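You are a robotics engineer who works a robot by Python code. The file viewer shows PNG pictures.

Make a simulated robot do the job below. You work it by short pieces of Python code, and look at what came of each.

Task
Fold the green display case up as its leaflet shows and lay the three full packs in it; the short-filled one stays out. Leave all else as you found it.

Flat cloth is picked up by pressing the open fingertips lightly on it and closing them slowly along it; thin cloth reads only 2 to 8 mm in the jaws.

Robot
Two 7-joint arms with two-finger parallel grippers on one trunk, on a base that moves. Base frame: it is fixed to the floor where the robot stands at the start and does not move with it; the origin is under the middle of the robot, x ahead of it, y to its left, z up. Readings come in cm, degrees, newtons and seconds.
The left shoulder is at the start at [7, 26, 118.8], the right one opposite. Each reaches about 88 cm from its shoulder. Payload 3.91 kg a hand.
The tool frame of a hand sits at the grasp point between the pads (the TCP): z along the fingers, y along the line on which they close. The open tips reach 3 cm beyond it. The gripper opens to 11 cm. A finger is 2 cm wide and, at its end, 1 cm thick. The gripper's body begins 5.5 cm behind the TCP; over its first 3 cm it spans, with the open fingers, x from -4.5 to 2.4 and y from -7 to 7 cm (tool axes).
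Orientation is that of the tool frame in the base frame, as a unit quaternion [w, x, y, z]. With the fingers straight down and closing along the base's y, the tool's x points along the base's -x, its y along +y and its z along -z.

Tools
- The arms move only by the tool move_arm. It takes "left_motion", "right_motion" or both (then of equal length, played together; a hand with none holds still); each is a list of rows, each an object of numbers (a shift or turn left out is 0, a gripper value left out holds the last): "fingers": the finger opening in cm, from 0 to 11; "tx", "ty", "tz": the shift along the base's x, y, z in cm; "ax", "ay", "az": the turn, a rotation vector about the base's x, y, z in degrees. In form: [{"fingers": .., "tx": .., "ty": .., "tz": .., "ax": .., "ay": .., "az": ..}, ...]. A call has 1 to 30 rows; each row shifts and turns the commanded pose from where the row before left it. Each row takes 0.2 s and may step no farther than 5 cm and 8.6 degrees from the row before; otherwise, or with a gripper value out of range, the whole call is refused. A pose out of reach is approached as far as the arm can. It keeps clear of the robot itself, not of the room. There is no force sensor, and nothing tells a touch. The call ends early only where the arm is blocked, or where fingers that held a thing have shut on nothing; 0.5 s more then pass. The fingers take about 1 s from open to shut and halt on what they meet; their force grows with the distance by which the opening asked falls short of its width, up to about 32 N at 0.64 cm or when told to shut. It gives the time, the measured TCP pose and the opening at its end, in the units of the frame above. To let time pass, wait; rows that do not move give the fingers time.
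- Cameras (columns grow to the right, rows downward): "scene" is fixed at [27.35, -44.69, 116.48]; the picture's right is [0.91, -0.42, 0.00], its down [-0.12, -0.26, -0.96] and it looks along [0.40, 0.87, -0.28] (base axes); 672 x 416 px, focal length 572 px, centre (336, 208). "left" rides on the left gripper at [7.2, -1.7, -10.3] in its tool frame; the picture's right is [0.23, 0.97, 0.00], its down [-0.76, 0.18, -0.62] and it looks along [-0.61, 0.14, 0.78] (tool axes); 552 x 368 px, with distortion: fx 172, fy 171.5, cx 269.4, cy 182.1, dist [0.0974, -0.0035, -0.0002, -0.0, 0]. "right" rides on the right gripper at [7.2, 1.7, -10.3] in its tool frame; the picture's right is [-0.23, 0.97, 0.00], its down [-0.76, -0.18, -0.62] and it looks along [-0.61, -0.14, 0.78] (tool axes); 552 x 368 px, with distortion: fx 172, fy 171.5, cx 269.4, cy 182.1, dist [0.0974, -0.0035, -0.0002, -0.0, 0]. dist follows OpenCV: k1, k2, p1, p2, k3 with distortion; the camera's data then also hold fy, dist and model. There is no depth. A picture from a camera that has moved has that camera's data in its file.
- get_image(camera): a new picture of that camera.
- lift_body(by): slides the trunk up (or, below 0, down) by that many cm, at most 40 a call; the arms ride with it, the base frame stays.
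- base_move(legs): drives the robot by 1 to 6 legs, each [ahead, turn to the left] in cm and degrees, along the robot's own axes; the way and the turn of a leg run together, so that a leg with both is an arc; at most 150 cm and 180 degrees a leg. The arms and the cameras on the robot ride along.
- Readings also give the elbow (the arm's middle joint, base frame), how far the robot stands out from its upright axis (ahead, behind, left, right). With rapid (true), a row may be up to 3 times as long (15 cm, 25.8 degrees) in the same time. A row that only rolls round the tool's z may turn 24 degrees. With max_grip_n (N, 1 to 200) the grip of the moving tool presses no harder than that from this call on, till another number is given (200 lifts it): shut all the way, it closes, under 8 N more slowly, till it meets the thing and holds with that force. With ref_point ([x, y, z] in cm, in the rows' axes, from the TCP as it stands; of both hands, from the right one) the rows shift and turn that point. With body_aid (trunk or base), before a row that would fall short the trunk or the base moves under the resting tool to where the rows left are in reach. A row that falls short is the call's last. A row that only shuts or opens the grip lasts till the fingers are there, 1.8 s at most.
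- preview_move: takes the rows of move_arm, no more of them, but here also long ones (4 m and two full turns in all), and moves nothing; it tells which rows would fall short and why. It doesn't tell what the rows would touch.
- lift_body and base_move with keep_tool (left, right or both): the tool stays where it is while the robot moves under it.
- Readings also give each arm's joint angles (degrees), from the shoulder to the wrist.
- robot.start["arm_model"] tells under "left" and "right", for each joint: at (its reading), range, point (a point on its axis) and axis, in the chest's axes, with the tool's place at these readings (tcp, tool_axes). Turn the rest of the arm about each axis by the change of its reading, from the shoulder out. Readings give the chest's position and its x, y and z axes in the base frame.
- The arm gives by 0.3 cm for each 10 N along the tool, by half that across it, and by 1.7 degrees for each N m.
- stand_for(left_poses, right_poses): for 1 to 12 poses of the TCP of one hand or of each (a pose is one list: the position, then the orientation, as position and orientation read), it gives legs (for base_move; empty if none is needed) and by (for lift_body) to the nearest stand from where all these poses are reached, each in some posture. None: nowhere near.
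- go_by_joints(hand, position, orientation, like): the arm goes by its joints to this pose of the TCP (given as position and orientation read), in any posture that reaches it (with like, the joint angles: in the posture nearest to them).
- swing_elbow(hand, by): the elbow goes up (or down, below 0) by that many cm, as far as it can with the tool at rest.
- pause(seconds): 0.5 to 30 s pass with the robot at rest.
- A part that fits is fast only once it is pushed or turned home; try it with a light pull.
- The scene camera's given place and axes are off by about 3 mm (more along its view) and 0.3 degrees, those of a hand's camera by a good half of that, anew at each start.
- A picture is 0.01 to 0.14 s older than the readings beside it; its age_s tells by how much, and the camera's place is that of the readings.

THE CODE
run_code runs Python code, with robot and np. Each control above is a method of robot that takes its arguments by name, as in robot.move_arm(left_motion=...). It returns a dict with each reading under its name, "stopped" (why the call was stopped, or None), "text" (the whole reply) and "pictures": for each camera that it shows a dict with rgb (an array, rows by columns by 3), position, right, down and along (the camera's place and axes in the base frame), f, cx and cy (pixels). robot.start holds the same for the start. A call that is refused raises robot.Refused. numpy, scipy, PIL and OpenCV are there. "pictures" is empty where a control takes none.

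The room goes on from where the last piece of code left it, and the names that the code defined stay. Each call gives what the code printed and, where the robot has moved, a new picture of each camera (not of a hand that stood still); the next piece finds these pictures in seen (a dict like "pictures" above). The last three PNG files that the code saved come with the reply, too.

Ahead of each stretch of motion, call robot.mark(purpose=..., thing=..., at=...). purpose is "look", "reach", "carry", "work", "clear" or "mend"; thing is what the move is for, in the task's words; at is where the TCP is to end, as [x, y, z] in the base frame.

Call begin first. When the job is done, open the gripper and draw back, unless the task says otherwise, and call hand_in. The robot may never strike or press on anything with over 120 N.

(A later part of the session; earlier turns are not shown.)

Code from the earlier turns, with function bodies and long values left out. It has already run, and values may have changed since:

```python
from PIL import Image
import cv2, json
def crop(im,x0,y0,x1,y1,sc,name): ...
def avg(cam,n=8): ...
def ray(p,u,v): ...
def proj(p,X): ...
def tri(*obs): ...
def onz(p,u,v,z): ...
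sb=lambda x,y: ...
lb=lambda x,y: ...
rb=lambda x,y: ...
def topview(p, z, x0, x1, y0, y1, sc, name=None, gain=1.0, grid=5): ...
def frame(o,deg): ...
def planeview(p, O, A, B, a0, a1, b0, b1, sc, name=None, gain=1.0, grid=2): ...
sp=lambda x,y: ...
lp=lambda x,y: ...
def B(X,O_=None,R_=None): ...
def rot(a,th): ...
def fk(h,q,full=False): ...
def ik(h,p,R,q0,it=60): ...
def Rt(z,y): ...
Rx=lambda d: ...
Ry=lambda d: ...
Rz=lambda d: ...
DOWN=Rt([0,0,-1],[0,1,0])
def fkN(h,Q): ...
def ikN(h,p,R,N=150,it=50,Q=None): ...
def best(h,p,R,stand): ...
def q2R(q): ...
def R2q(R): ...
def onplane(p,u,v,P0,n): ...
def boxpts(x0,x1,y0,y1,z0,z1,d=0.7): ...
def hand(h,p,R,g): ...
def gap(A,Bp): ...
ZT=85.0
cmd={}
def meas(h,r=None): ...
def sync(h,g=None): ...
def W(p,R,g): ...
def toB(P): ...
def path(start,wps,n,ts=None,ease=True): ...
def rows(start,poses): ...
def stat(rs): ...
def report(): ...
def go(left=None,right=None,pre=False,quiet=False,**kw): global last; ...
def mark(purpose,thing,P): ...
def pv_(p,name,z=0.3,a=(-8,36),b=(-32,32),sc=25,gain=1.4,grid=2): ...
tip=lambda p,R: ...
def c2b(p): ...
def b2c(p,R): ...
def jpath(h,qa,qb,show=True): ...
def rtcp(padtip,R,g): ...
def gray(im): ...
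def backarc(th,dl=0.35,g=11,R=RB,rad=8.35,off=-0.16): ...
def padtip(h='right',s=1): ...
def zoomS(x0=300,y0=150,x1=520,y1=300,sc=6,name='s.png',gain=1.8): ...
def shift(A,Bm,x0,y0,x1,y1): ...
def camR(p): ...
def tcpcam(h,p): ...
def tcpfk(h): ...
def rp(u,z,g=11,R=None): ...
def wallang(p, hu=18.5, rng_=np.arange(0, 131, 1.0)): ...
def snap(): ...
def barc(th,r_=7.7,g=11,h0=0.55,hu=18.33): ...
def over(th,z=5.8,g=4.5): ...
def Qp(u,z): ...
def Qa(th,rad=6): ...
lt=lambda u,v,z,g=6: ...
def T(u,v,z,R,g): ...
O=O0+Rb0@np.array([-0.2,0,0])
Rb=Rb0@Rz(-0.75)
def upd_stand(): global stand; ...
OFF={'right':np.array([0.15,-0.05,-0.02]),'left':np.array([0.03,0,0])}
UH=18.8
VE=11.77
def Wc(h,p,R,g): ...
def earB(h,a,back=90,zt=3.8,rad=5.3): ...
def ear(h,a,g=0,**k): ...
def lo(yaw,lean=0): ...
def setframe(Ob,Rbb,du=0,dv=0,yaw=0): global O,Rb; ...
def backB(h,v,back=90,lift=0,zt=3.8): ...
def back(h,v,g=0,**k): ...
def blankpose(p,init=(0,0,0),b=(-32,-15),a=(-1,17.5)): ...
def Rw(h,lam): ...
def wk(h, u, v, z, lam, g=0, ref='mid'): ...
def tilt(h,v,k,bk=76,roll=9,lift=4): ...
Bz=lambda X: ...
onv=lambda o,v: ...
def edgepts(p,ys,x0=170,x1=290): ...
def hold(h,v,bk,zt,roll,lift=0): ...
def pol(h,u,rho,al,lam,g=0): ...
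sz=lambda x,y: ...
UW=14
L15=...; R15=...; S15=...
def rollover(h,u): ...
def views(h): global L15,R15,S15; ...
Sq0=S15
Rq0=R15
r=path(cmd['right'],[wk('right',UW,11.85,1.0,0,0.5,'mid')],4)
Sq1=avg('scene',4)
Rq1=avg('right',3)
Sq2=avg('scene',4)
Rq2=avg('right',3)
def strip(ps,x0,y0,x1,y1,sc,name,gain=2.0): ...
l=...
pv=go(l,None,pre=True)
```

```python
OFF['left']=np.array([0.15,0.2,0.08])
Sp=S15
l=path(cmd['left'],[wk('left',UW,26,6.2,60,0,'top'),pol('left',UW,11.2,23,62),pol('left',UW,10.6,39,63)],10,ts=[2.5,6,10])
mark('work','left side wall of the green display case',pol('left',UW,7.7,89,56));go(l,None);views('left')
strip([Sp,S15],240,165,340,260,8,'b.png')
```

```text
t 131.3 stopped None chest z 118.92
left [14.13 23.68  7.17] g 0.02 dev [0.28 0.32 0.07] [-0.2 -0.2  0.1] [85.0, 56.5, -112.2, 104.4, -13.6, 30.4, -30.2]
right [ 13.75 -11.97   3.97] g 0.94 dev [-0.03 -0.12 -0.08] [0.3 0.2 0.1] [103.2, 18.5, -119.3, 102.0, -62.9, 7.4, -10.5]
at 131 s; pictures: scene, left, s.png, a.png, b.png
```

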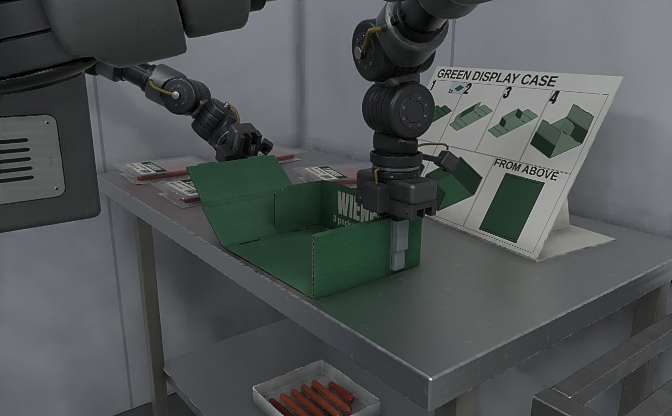

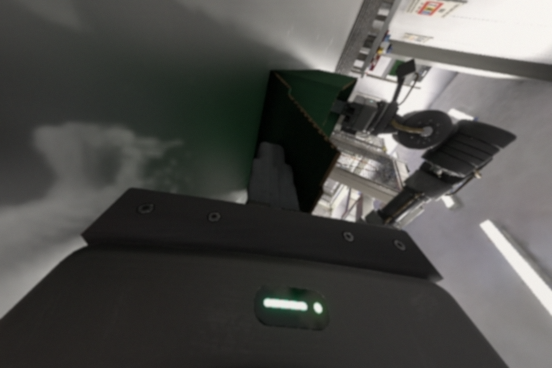

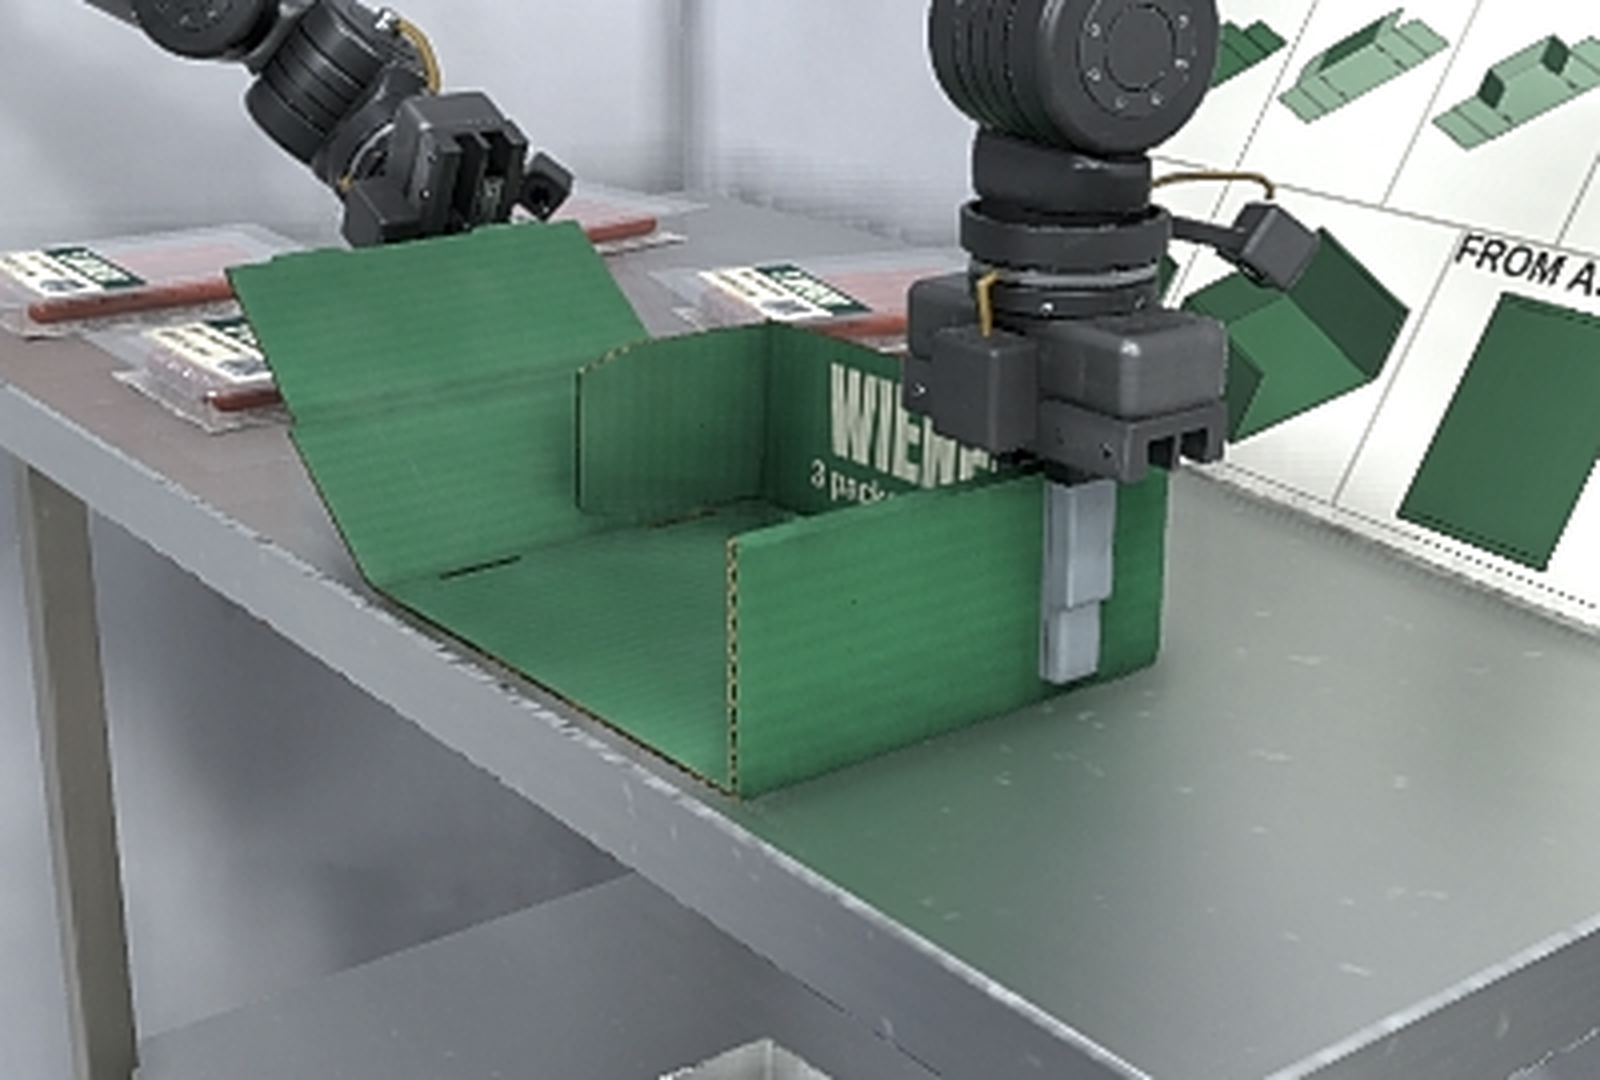

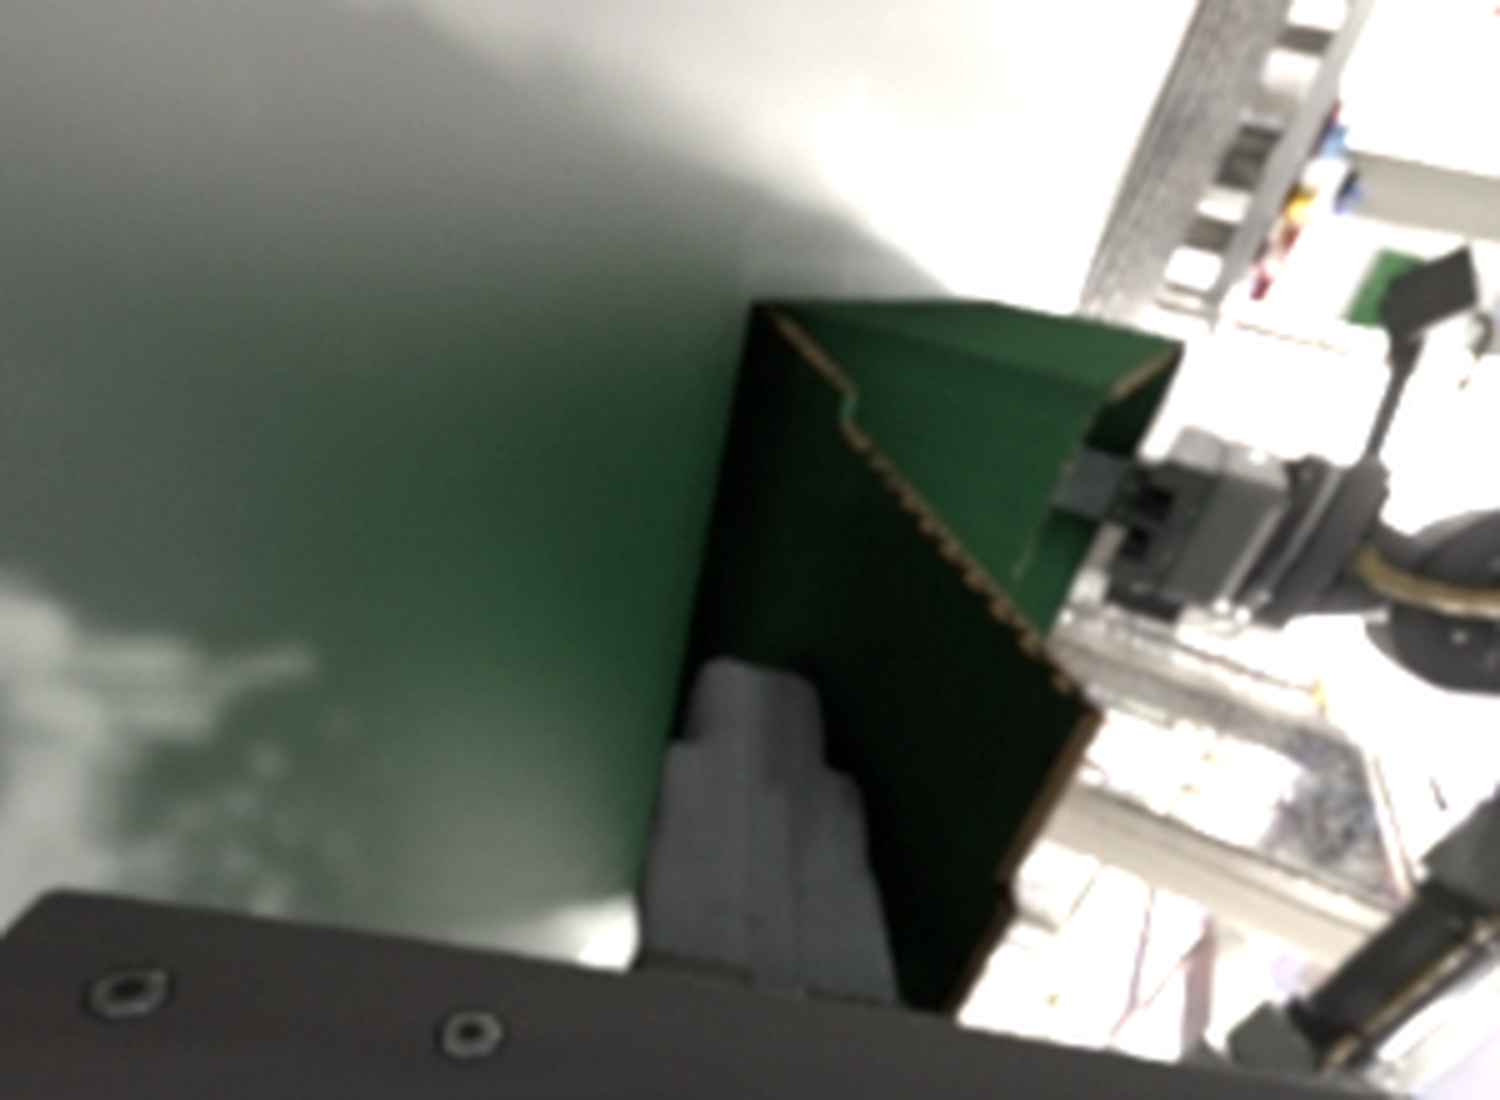

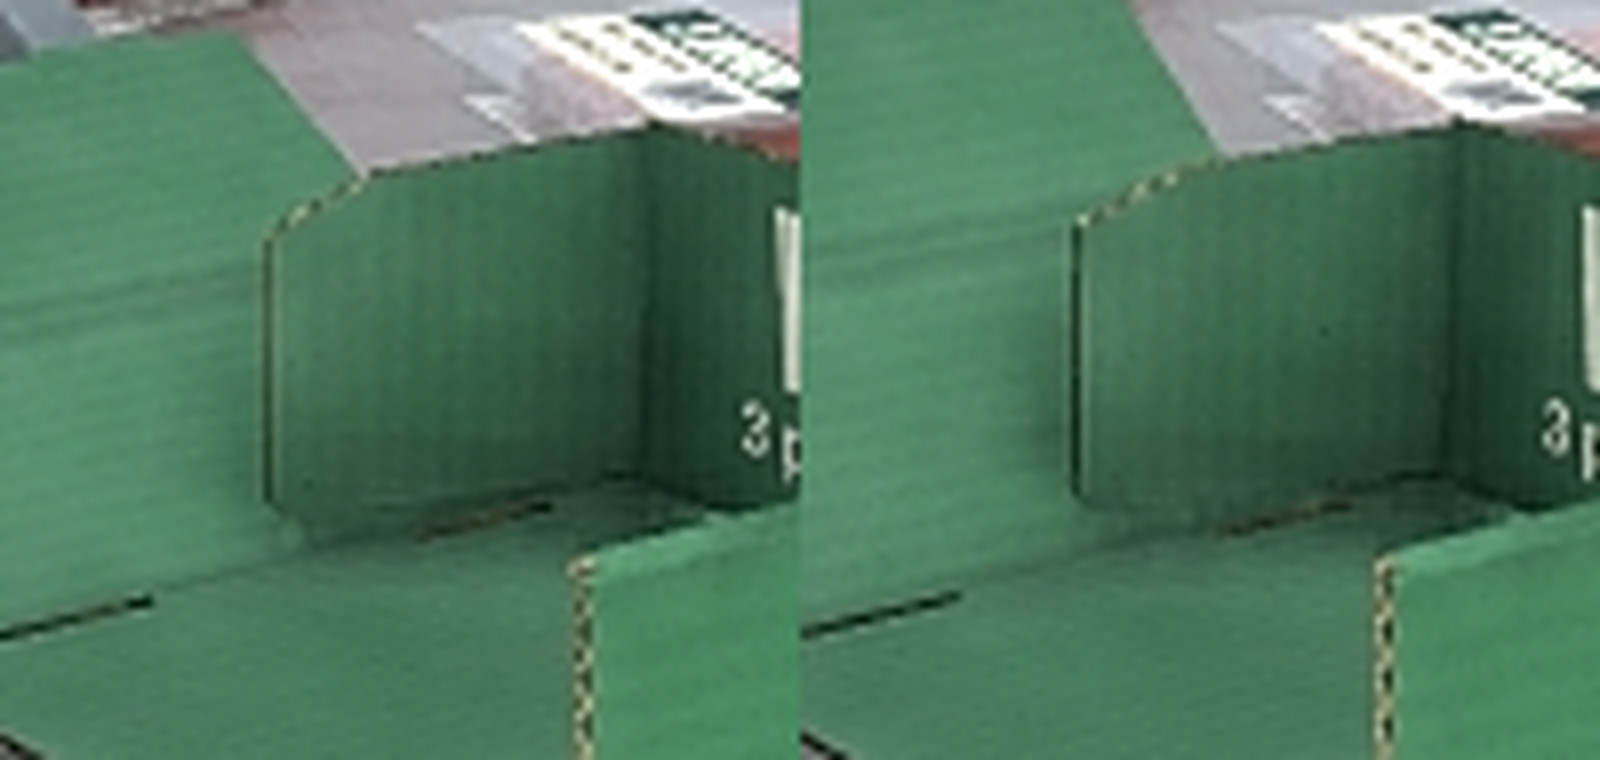

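```python
sz=lambda x,y:(S15,130+x/4,100+y/4)
print('front L hinge',Bz(onz(*sz(372,587),85.25)),'front R',Bz(onz(*sz(741,798),85.0)),'rear L',Bz(onz(L15,120+755/5,10+303/5,85.05)),'rear R',Bz(onz(R15,257,86,85.05)))
w=rollover('left',UW)
l=path(cmd['left'],[pol('left',UW,9.4,58,64),pol('left',UW,8.3,72,62)]+w[:5],24,ts=[3,5.5,9,12,15.5,19,24])
pv=go(l,None,pre=True)
if 'every row' in pv['text']:
    mark('work','left flap of the green display case',w[-1]);go(l,None);views('left')
```

```text
front L hinge [ 0.06 12.08  0.25] front R [  0.44 -11.9    0.  ] rear L [18.57 11.64  0.05] rear R [ 18.8  -12.16   0.05]
{'left_motion': (24, np.float64(1.4), np.float64(4.3))}
every row is in reach
t 136.7 stopped None chest z 118.55
left [13.93 11.32 10.02] g 5.27 dev [0.08 0.32 0.26] [-0.5 -0.3 -0.2] [106.1, 25.3, -114.9, 108.5, -42.9, 9.8, -2.1]
right [ 13.57 -12.06   3.98] g 0.94 dev [-0.21 -0.21 -0.07] [ 0.   0.1 -0.2] [103.6, 18.6, -119.1, 102.5, -63.3, 7.5, -10.0]
at 137 s; pictures: scene, left, s.png, a.png
```

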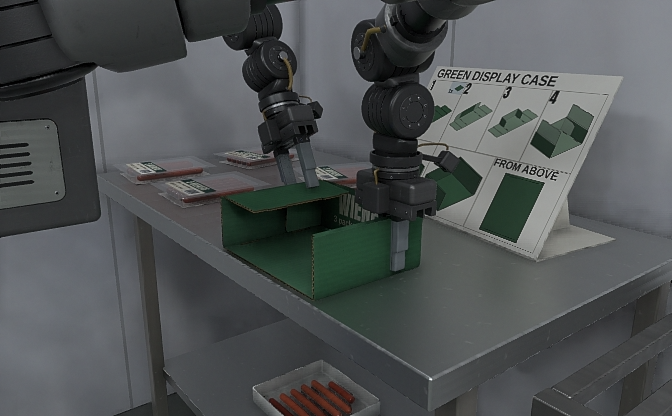

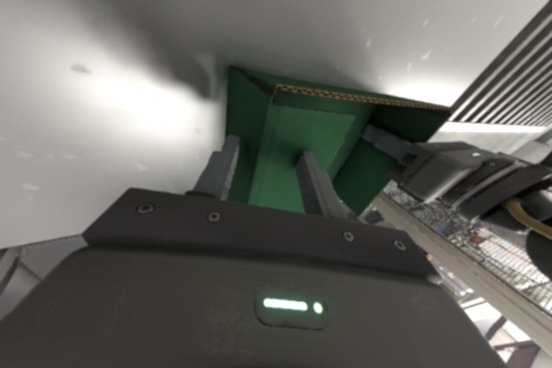

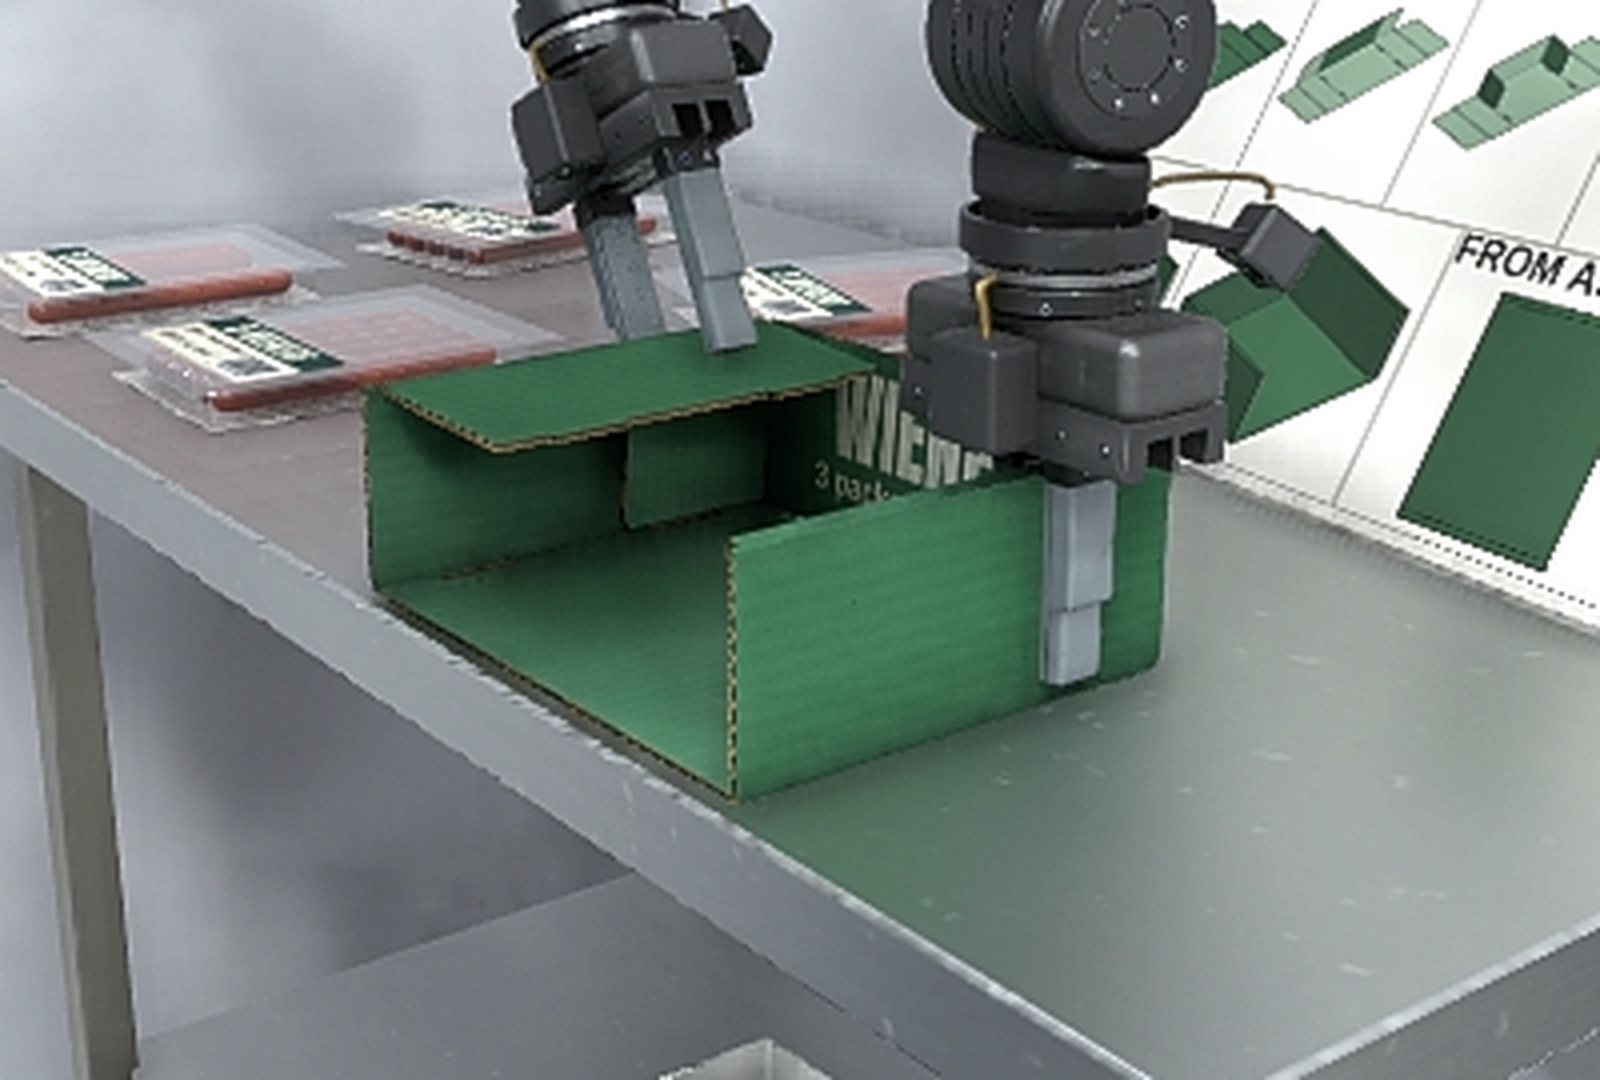

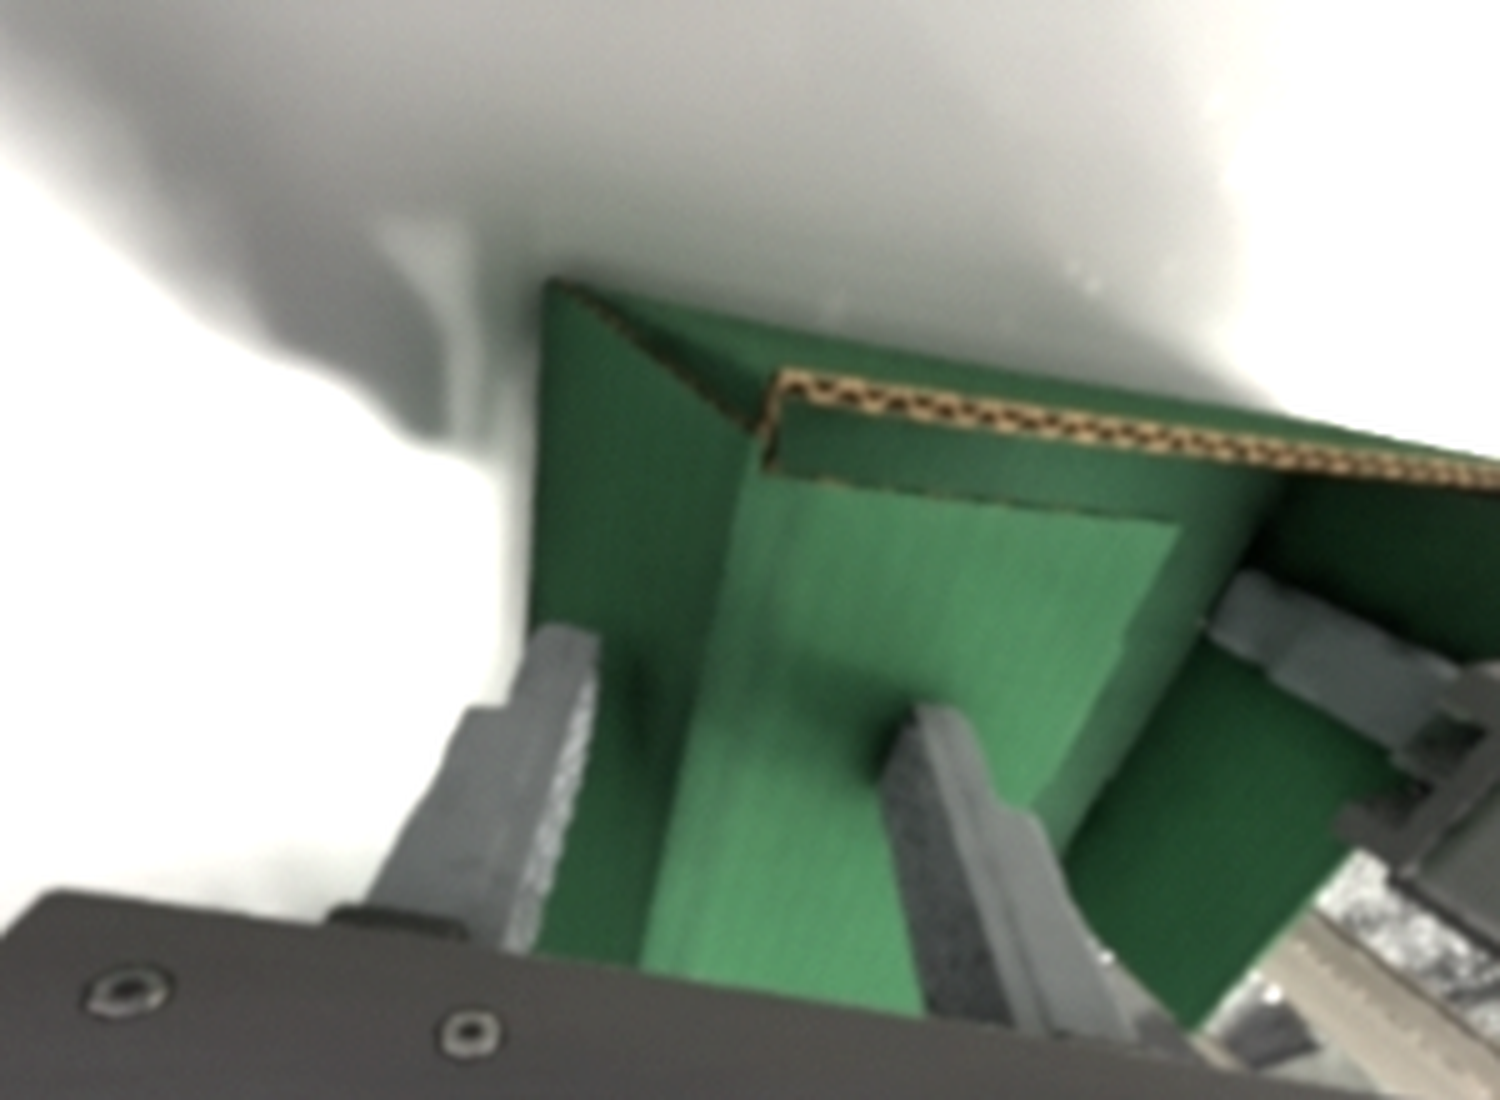

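```python
S16=avg('scene',8);R16=avg('right',6)
def drawB(p,polys,x0,y0,x1,y1,sc,name,gain=2.2):
    im=cv2.resize(np.clip(p['rgb'][y0:y1,x0:x1]*gain,0,255).astype(np.uint8),None,fx=sc,fy=sc,interpolation=cv2.INTER_CUBIC)
    for pl_,col in polys:
        uv=(proj(p,np.array(pl_,float)@Rb.T+O+[0,0,ZT])-[x0,y0])*sc
        cv2.polylines(im,[uv.round().astype(np.int32)],False,col,1,cv2.LINE_AA)
    Image.fromarray(im).save(name)
def earpoly(a,bk,s=1):
    pts=[(0,0.35),(8.4,0.35),(8.9,0.9),(8.9,6.4),(6.3,7.75),(0,8.3)];c=np.array([UH,s*VE,0.15])
    return [c+Ry(90-bk)@Rz(s*a)@[0,s*r_,z-0.15] for r_,z in pts]
pl_=[(earpoly(90,86),(255,255,0)),(earpoly(105,86),(255,0,0))]
drawB(S16,pl_,215,170,355,270,11,'a.png',2.6);drawB(R16,pl_,0,100,260,290,6,'b.png',2.6)
```

```text
at 137 s; pictures: a.png, b.png
```

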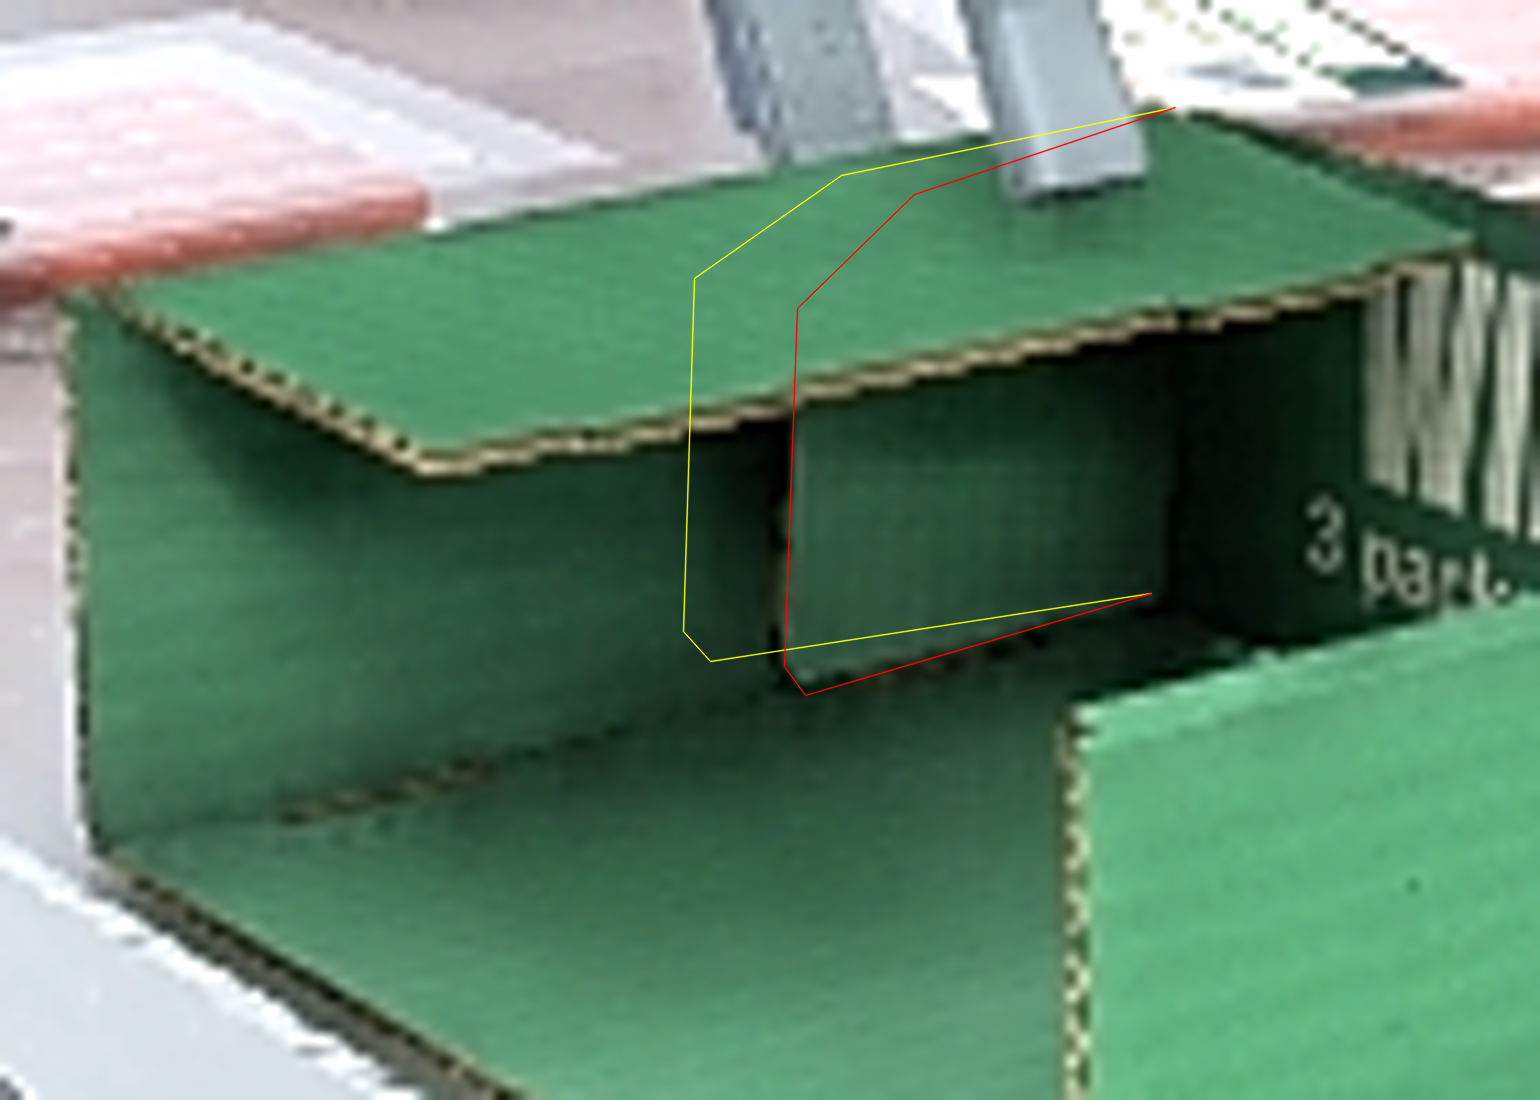

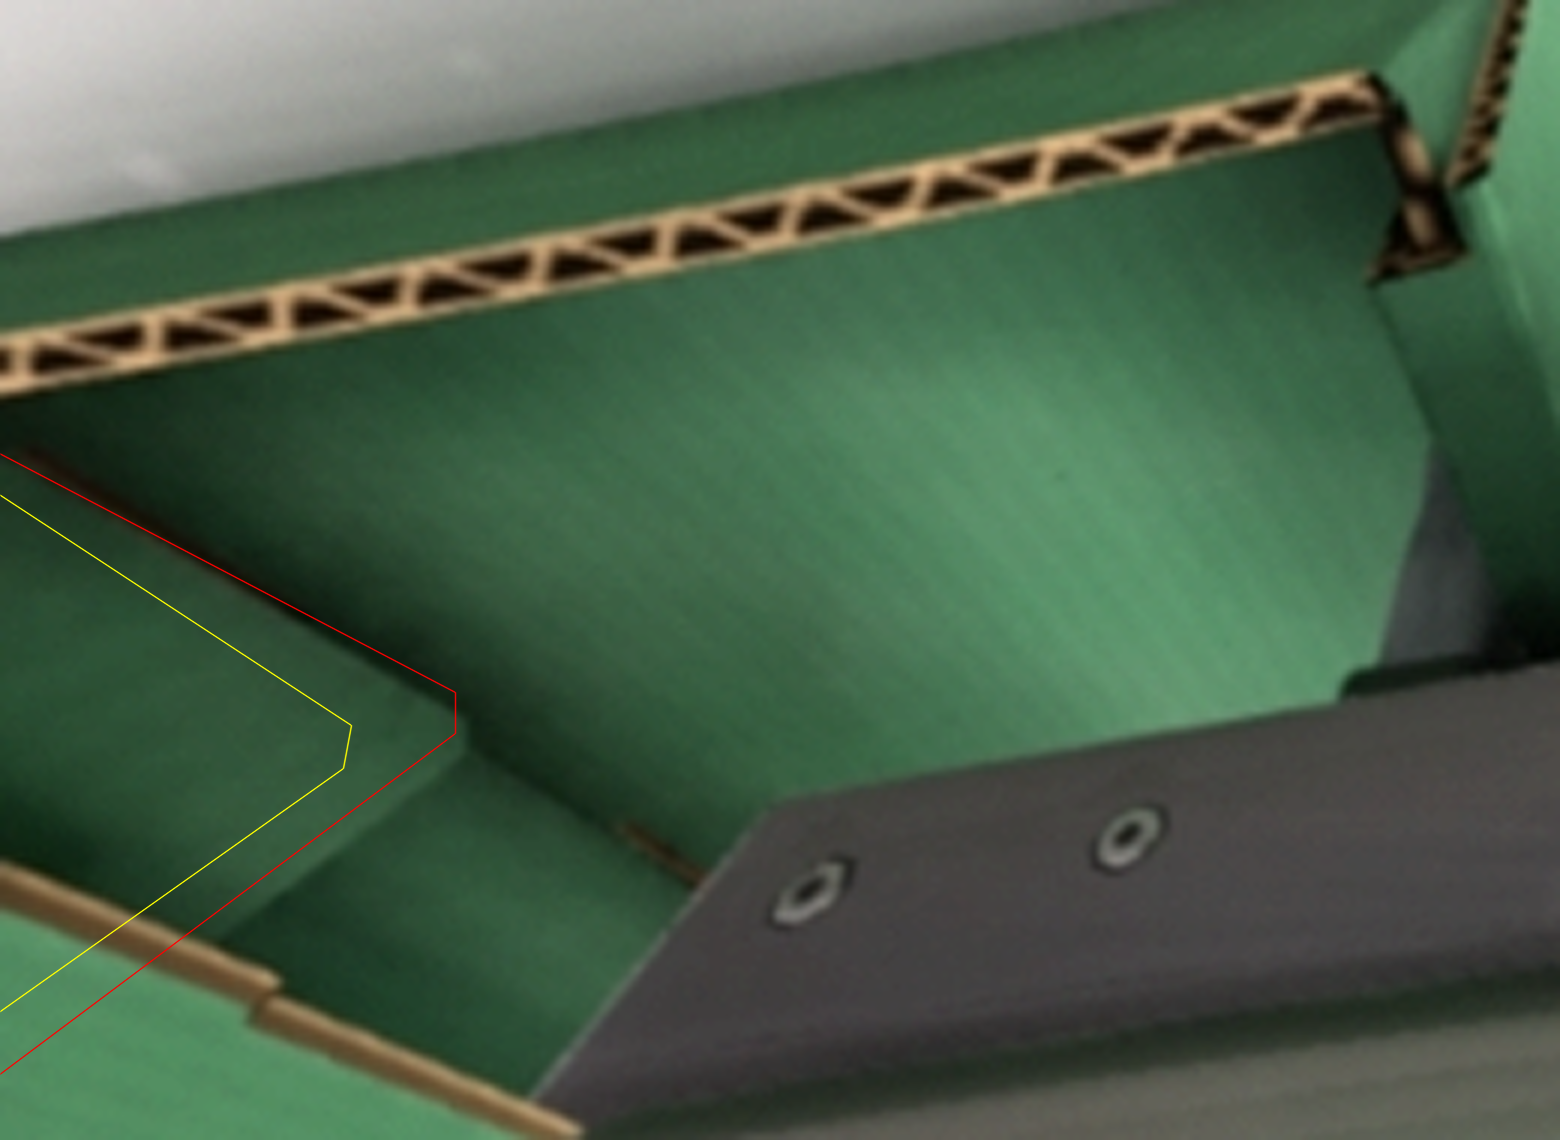

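```python
l=path(cmd['left'],[wk('left',UW,12.8,5.9,22,5.3,'outer'),wk('left',UW,12.75,5.4,18,5.3,'outer')],5)
go(l,None);S16=avg('scene',6);R16=avg('right',6);L16=avg('left',3)
drawB(S16,pl_,215,170,355,270,11,'a.png',2.6);drawB(R16,pl_,0,100,260,290,6,'b.png',2.6);crop(np.clip(L16['rgb']*1.7,0,255).astype(np.uint8),120,10,420,230,5,'c.png')
```

```text
t 138.1 stopped None chest z 118.76
left [13.98 11.13  9.79] g 5.27 dev [0.13 0.18 0.8 ] [-1.  -0.3 -0.3] [108.2, 20.6, -116.9, 106.9, -46.3, 10.8, 0.2]
right [ 13.55 -12.01   3.98] g 0.94 dev [-0.23 -0.16 -0.07] [-0.1  0.  -0.3] [103.3, 18.5, -119.3, 102.2, -63.2, 7.3, -10.1]
at 138 s; pictures: scene, left, a.png, b.png, c.png
```

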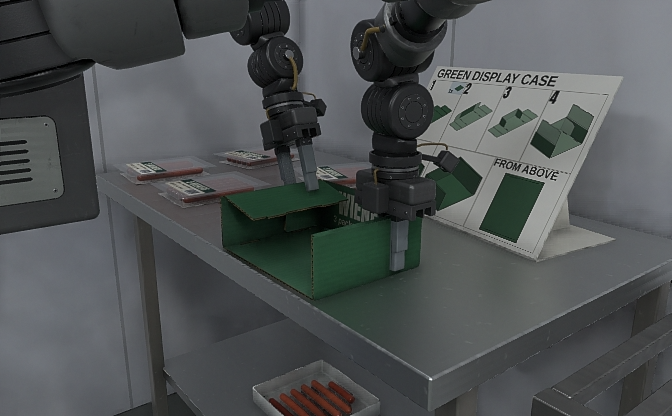

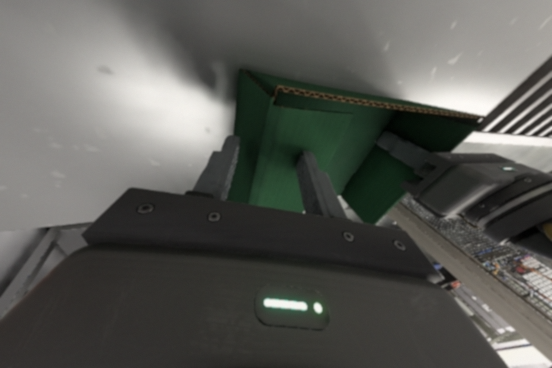

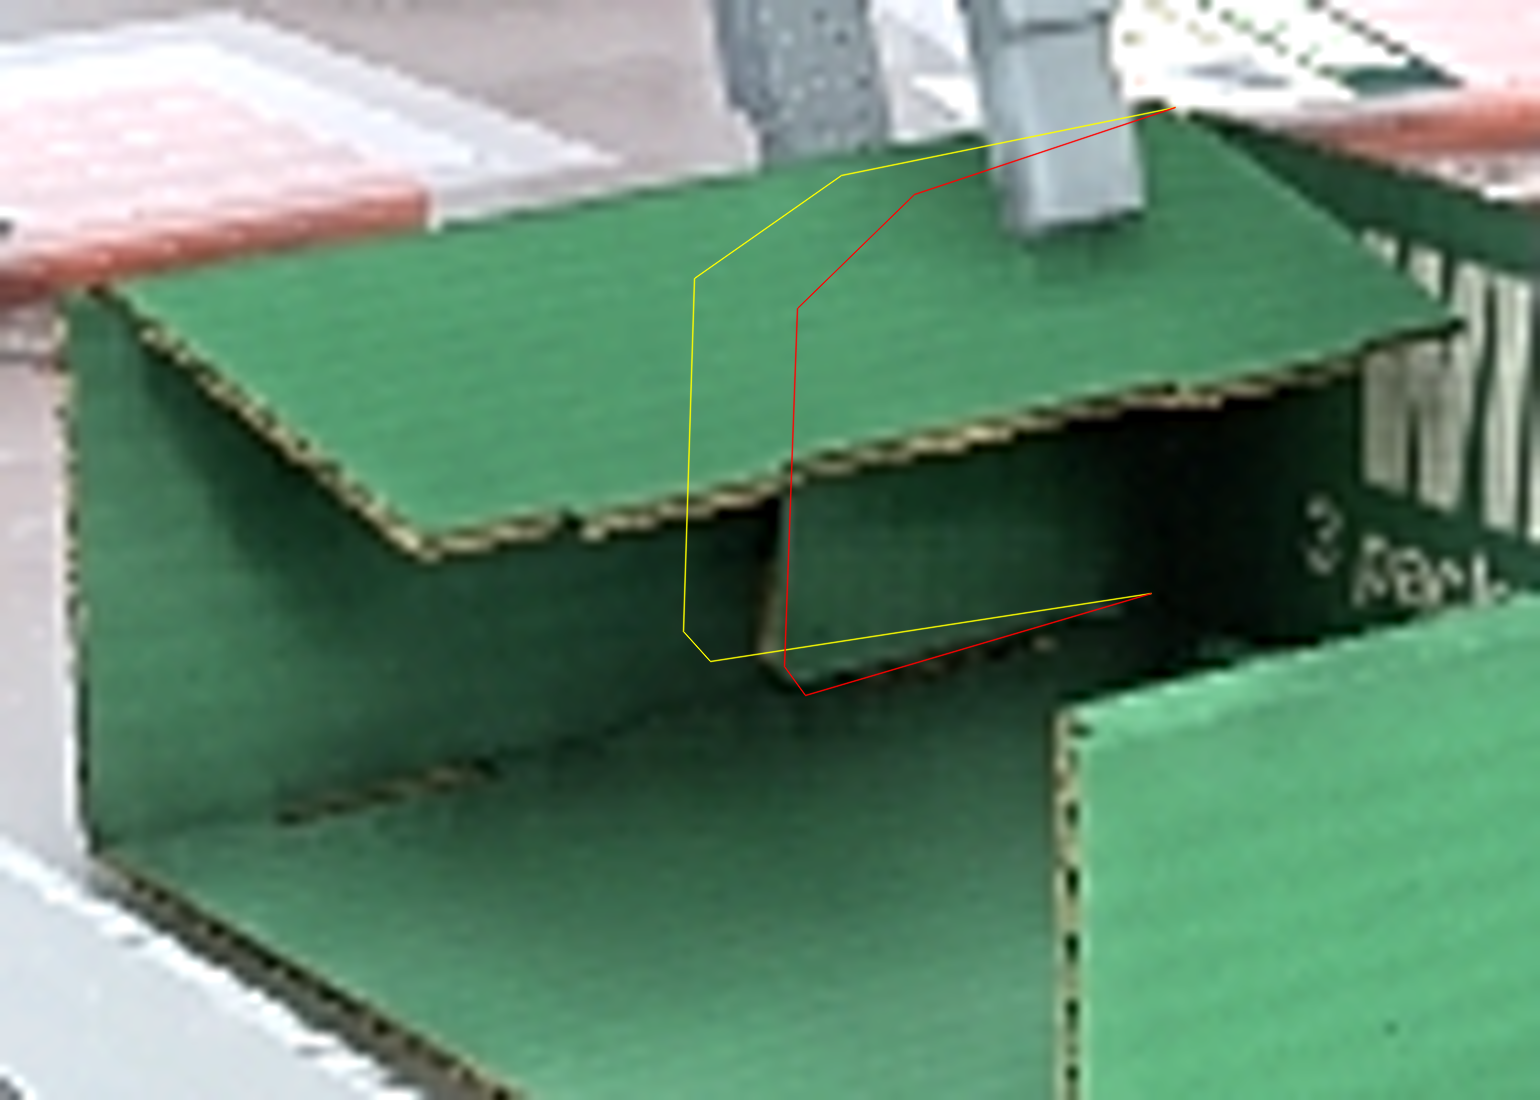

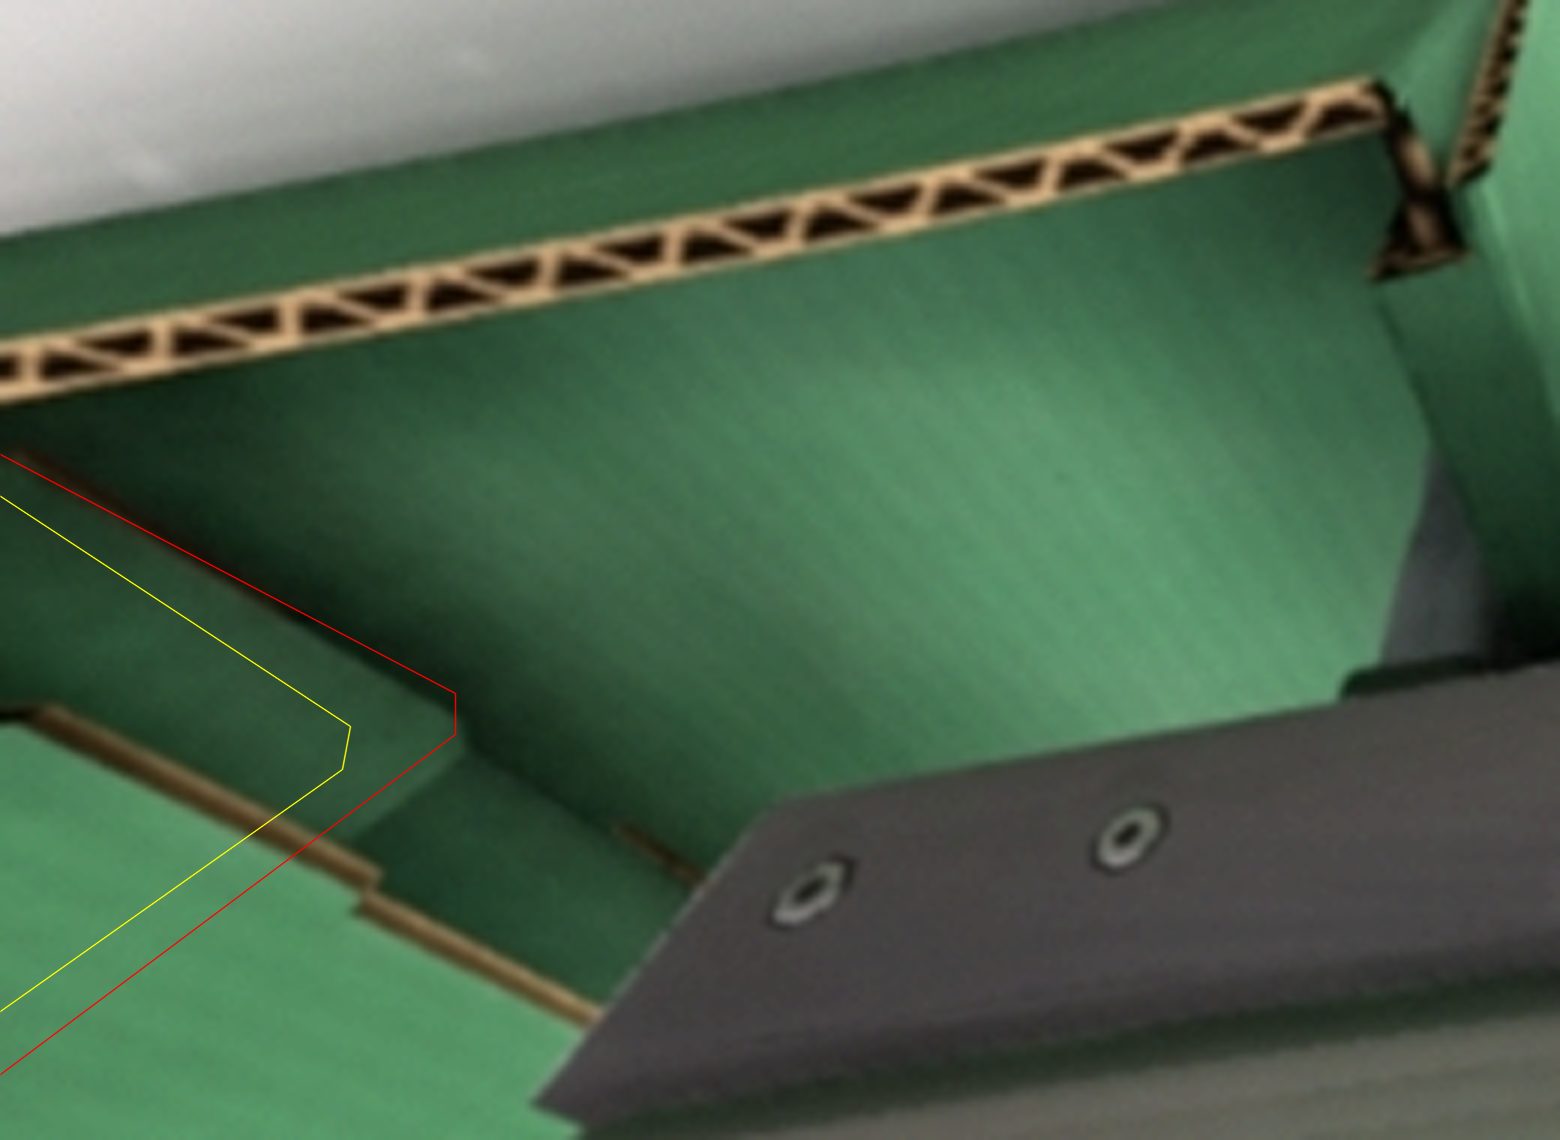

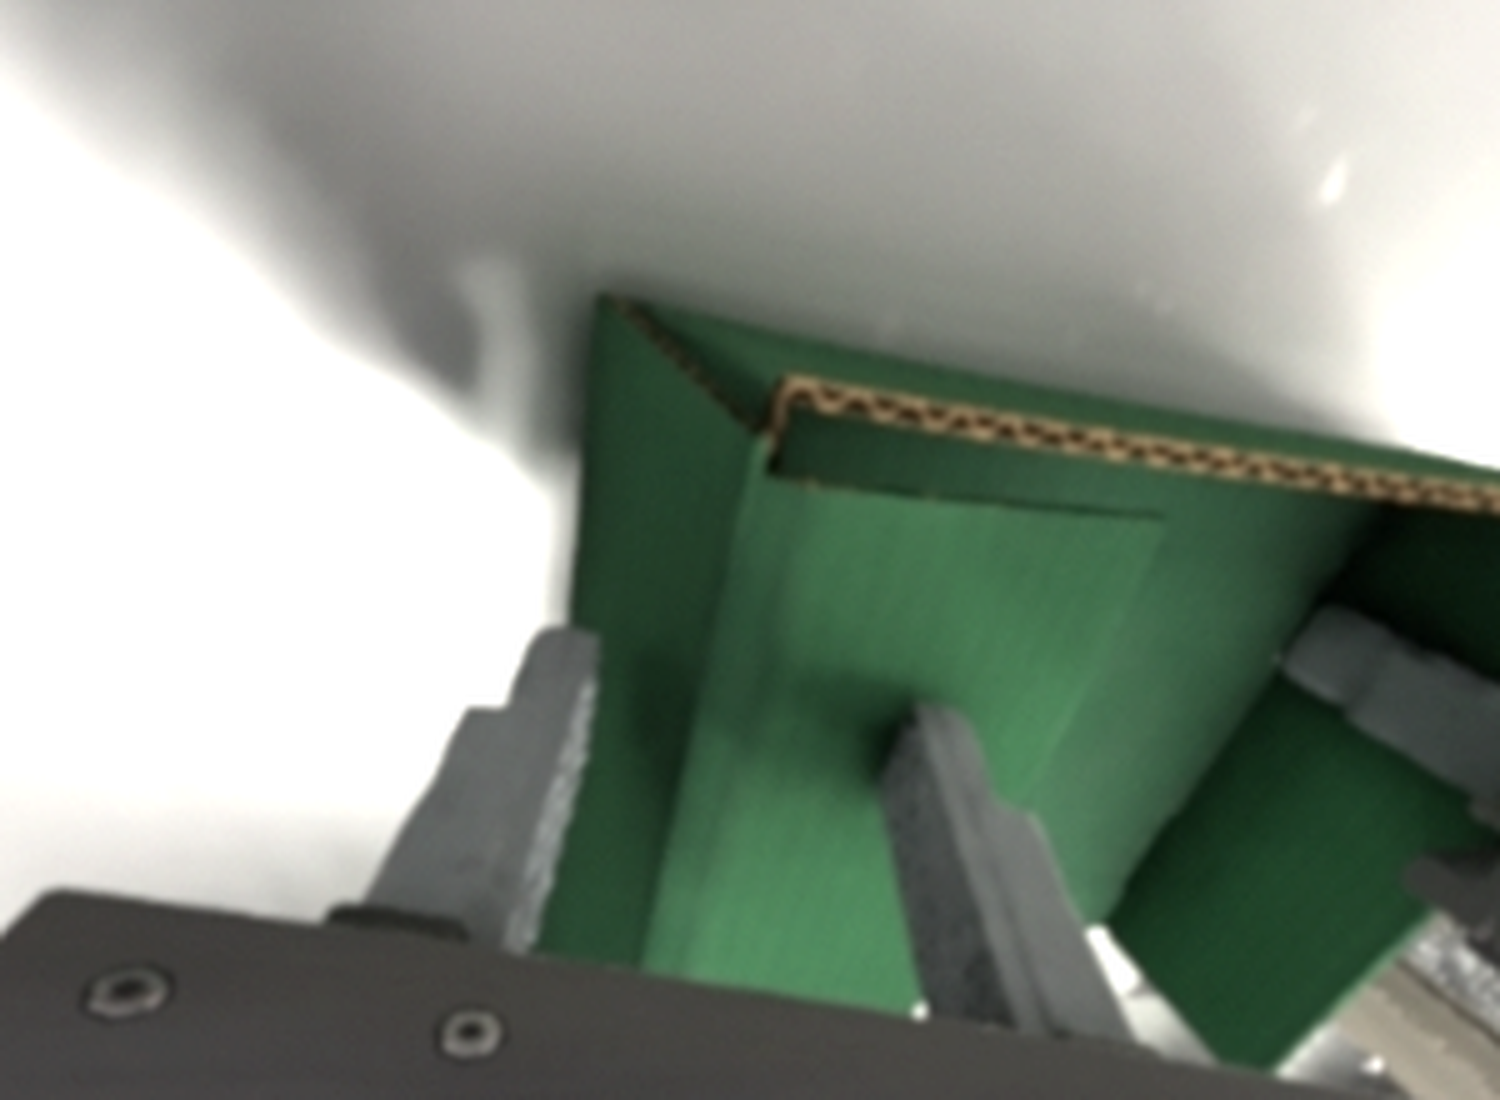

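```python
print([Bz(onz(R16,*q,93.45)) for q in((1370/6,100+98/6),(0,100+372/6))],[Bz(onz(R16,*q,85.05)) for q in((1160/6,100),(0,100+240/6))])
OFF['right']=np.array([-0.12,-0.12,-0.07])
l=path(cmd['left'],[(cmd['left'][0]+[0,0,0.55],cmd['left'][1],5.3)],3)
r=[cmd['right'],cmd['right'][:2]+(3.5,),cmd['right'][:2]+(3.5,)]
r+=path(r[-1],[wk('right',UW,11.9,9.6,0,3.5),Wc('right',(17,-8.5,13),Rz(135)@DOWN,3.5),back('right',-5,3.5,back=85,zt=9.6),back('right',-5,2.5,back=85,zt=3.3)],18,ts=[5,9,13,18])+[back('right',-5,0,back=85,zt=3.3)]
l+=[l[-1]]*(len(r)-len(l))
print(min(gap(hand('left',*a),hand('right',*b)) for a,b in zip(l,r)))
pv=go(l,r,pre=True)
if 'every row' in pv['text']:
    mark('mend','back wall of the green display case',r[-1]);go(l[:15],r[:15],rapid=True);rest=r[15:];views('right');pv_(R15,'b.png',8.45,(6,26),(-16,16),40,1.5,1)
```

```text
[array([ 19.3 , -12.01,   8.45]), array([19.29, -3.73,  8.45])] [array([18.73, -7.42,  0.05]), array([18.67,  8.3 ,  0.05])]
7.6
{'left_motion': (22, np.float64(0.3), np.float64(0.0)), 'right_motion': (22, np.float64(2.2), np.float64(18.0))}
every row is in reach
t 141.7 stopped None chest z 118.66
left [14.08 11.1  10.03] g 5.27 dev [0.23 0.14 0.49] [-0.5 -0.2 -0.3] [108.5, 20.1, -116.9, 106.7, -47.0, 11.1, 0.6]
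right [19.78 -4.93 12.42] g 3.49 dev [-0.23 -0.05 -0.04] [-0.1 -0.  -0. ] [109.3, 3.8, -117.9, 76.8, -70.3, 29.3, 69.8]
at 142 s; pictures: scene, right, s.png, a.png, b.png
```

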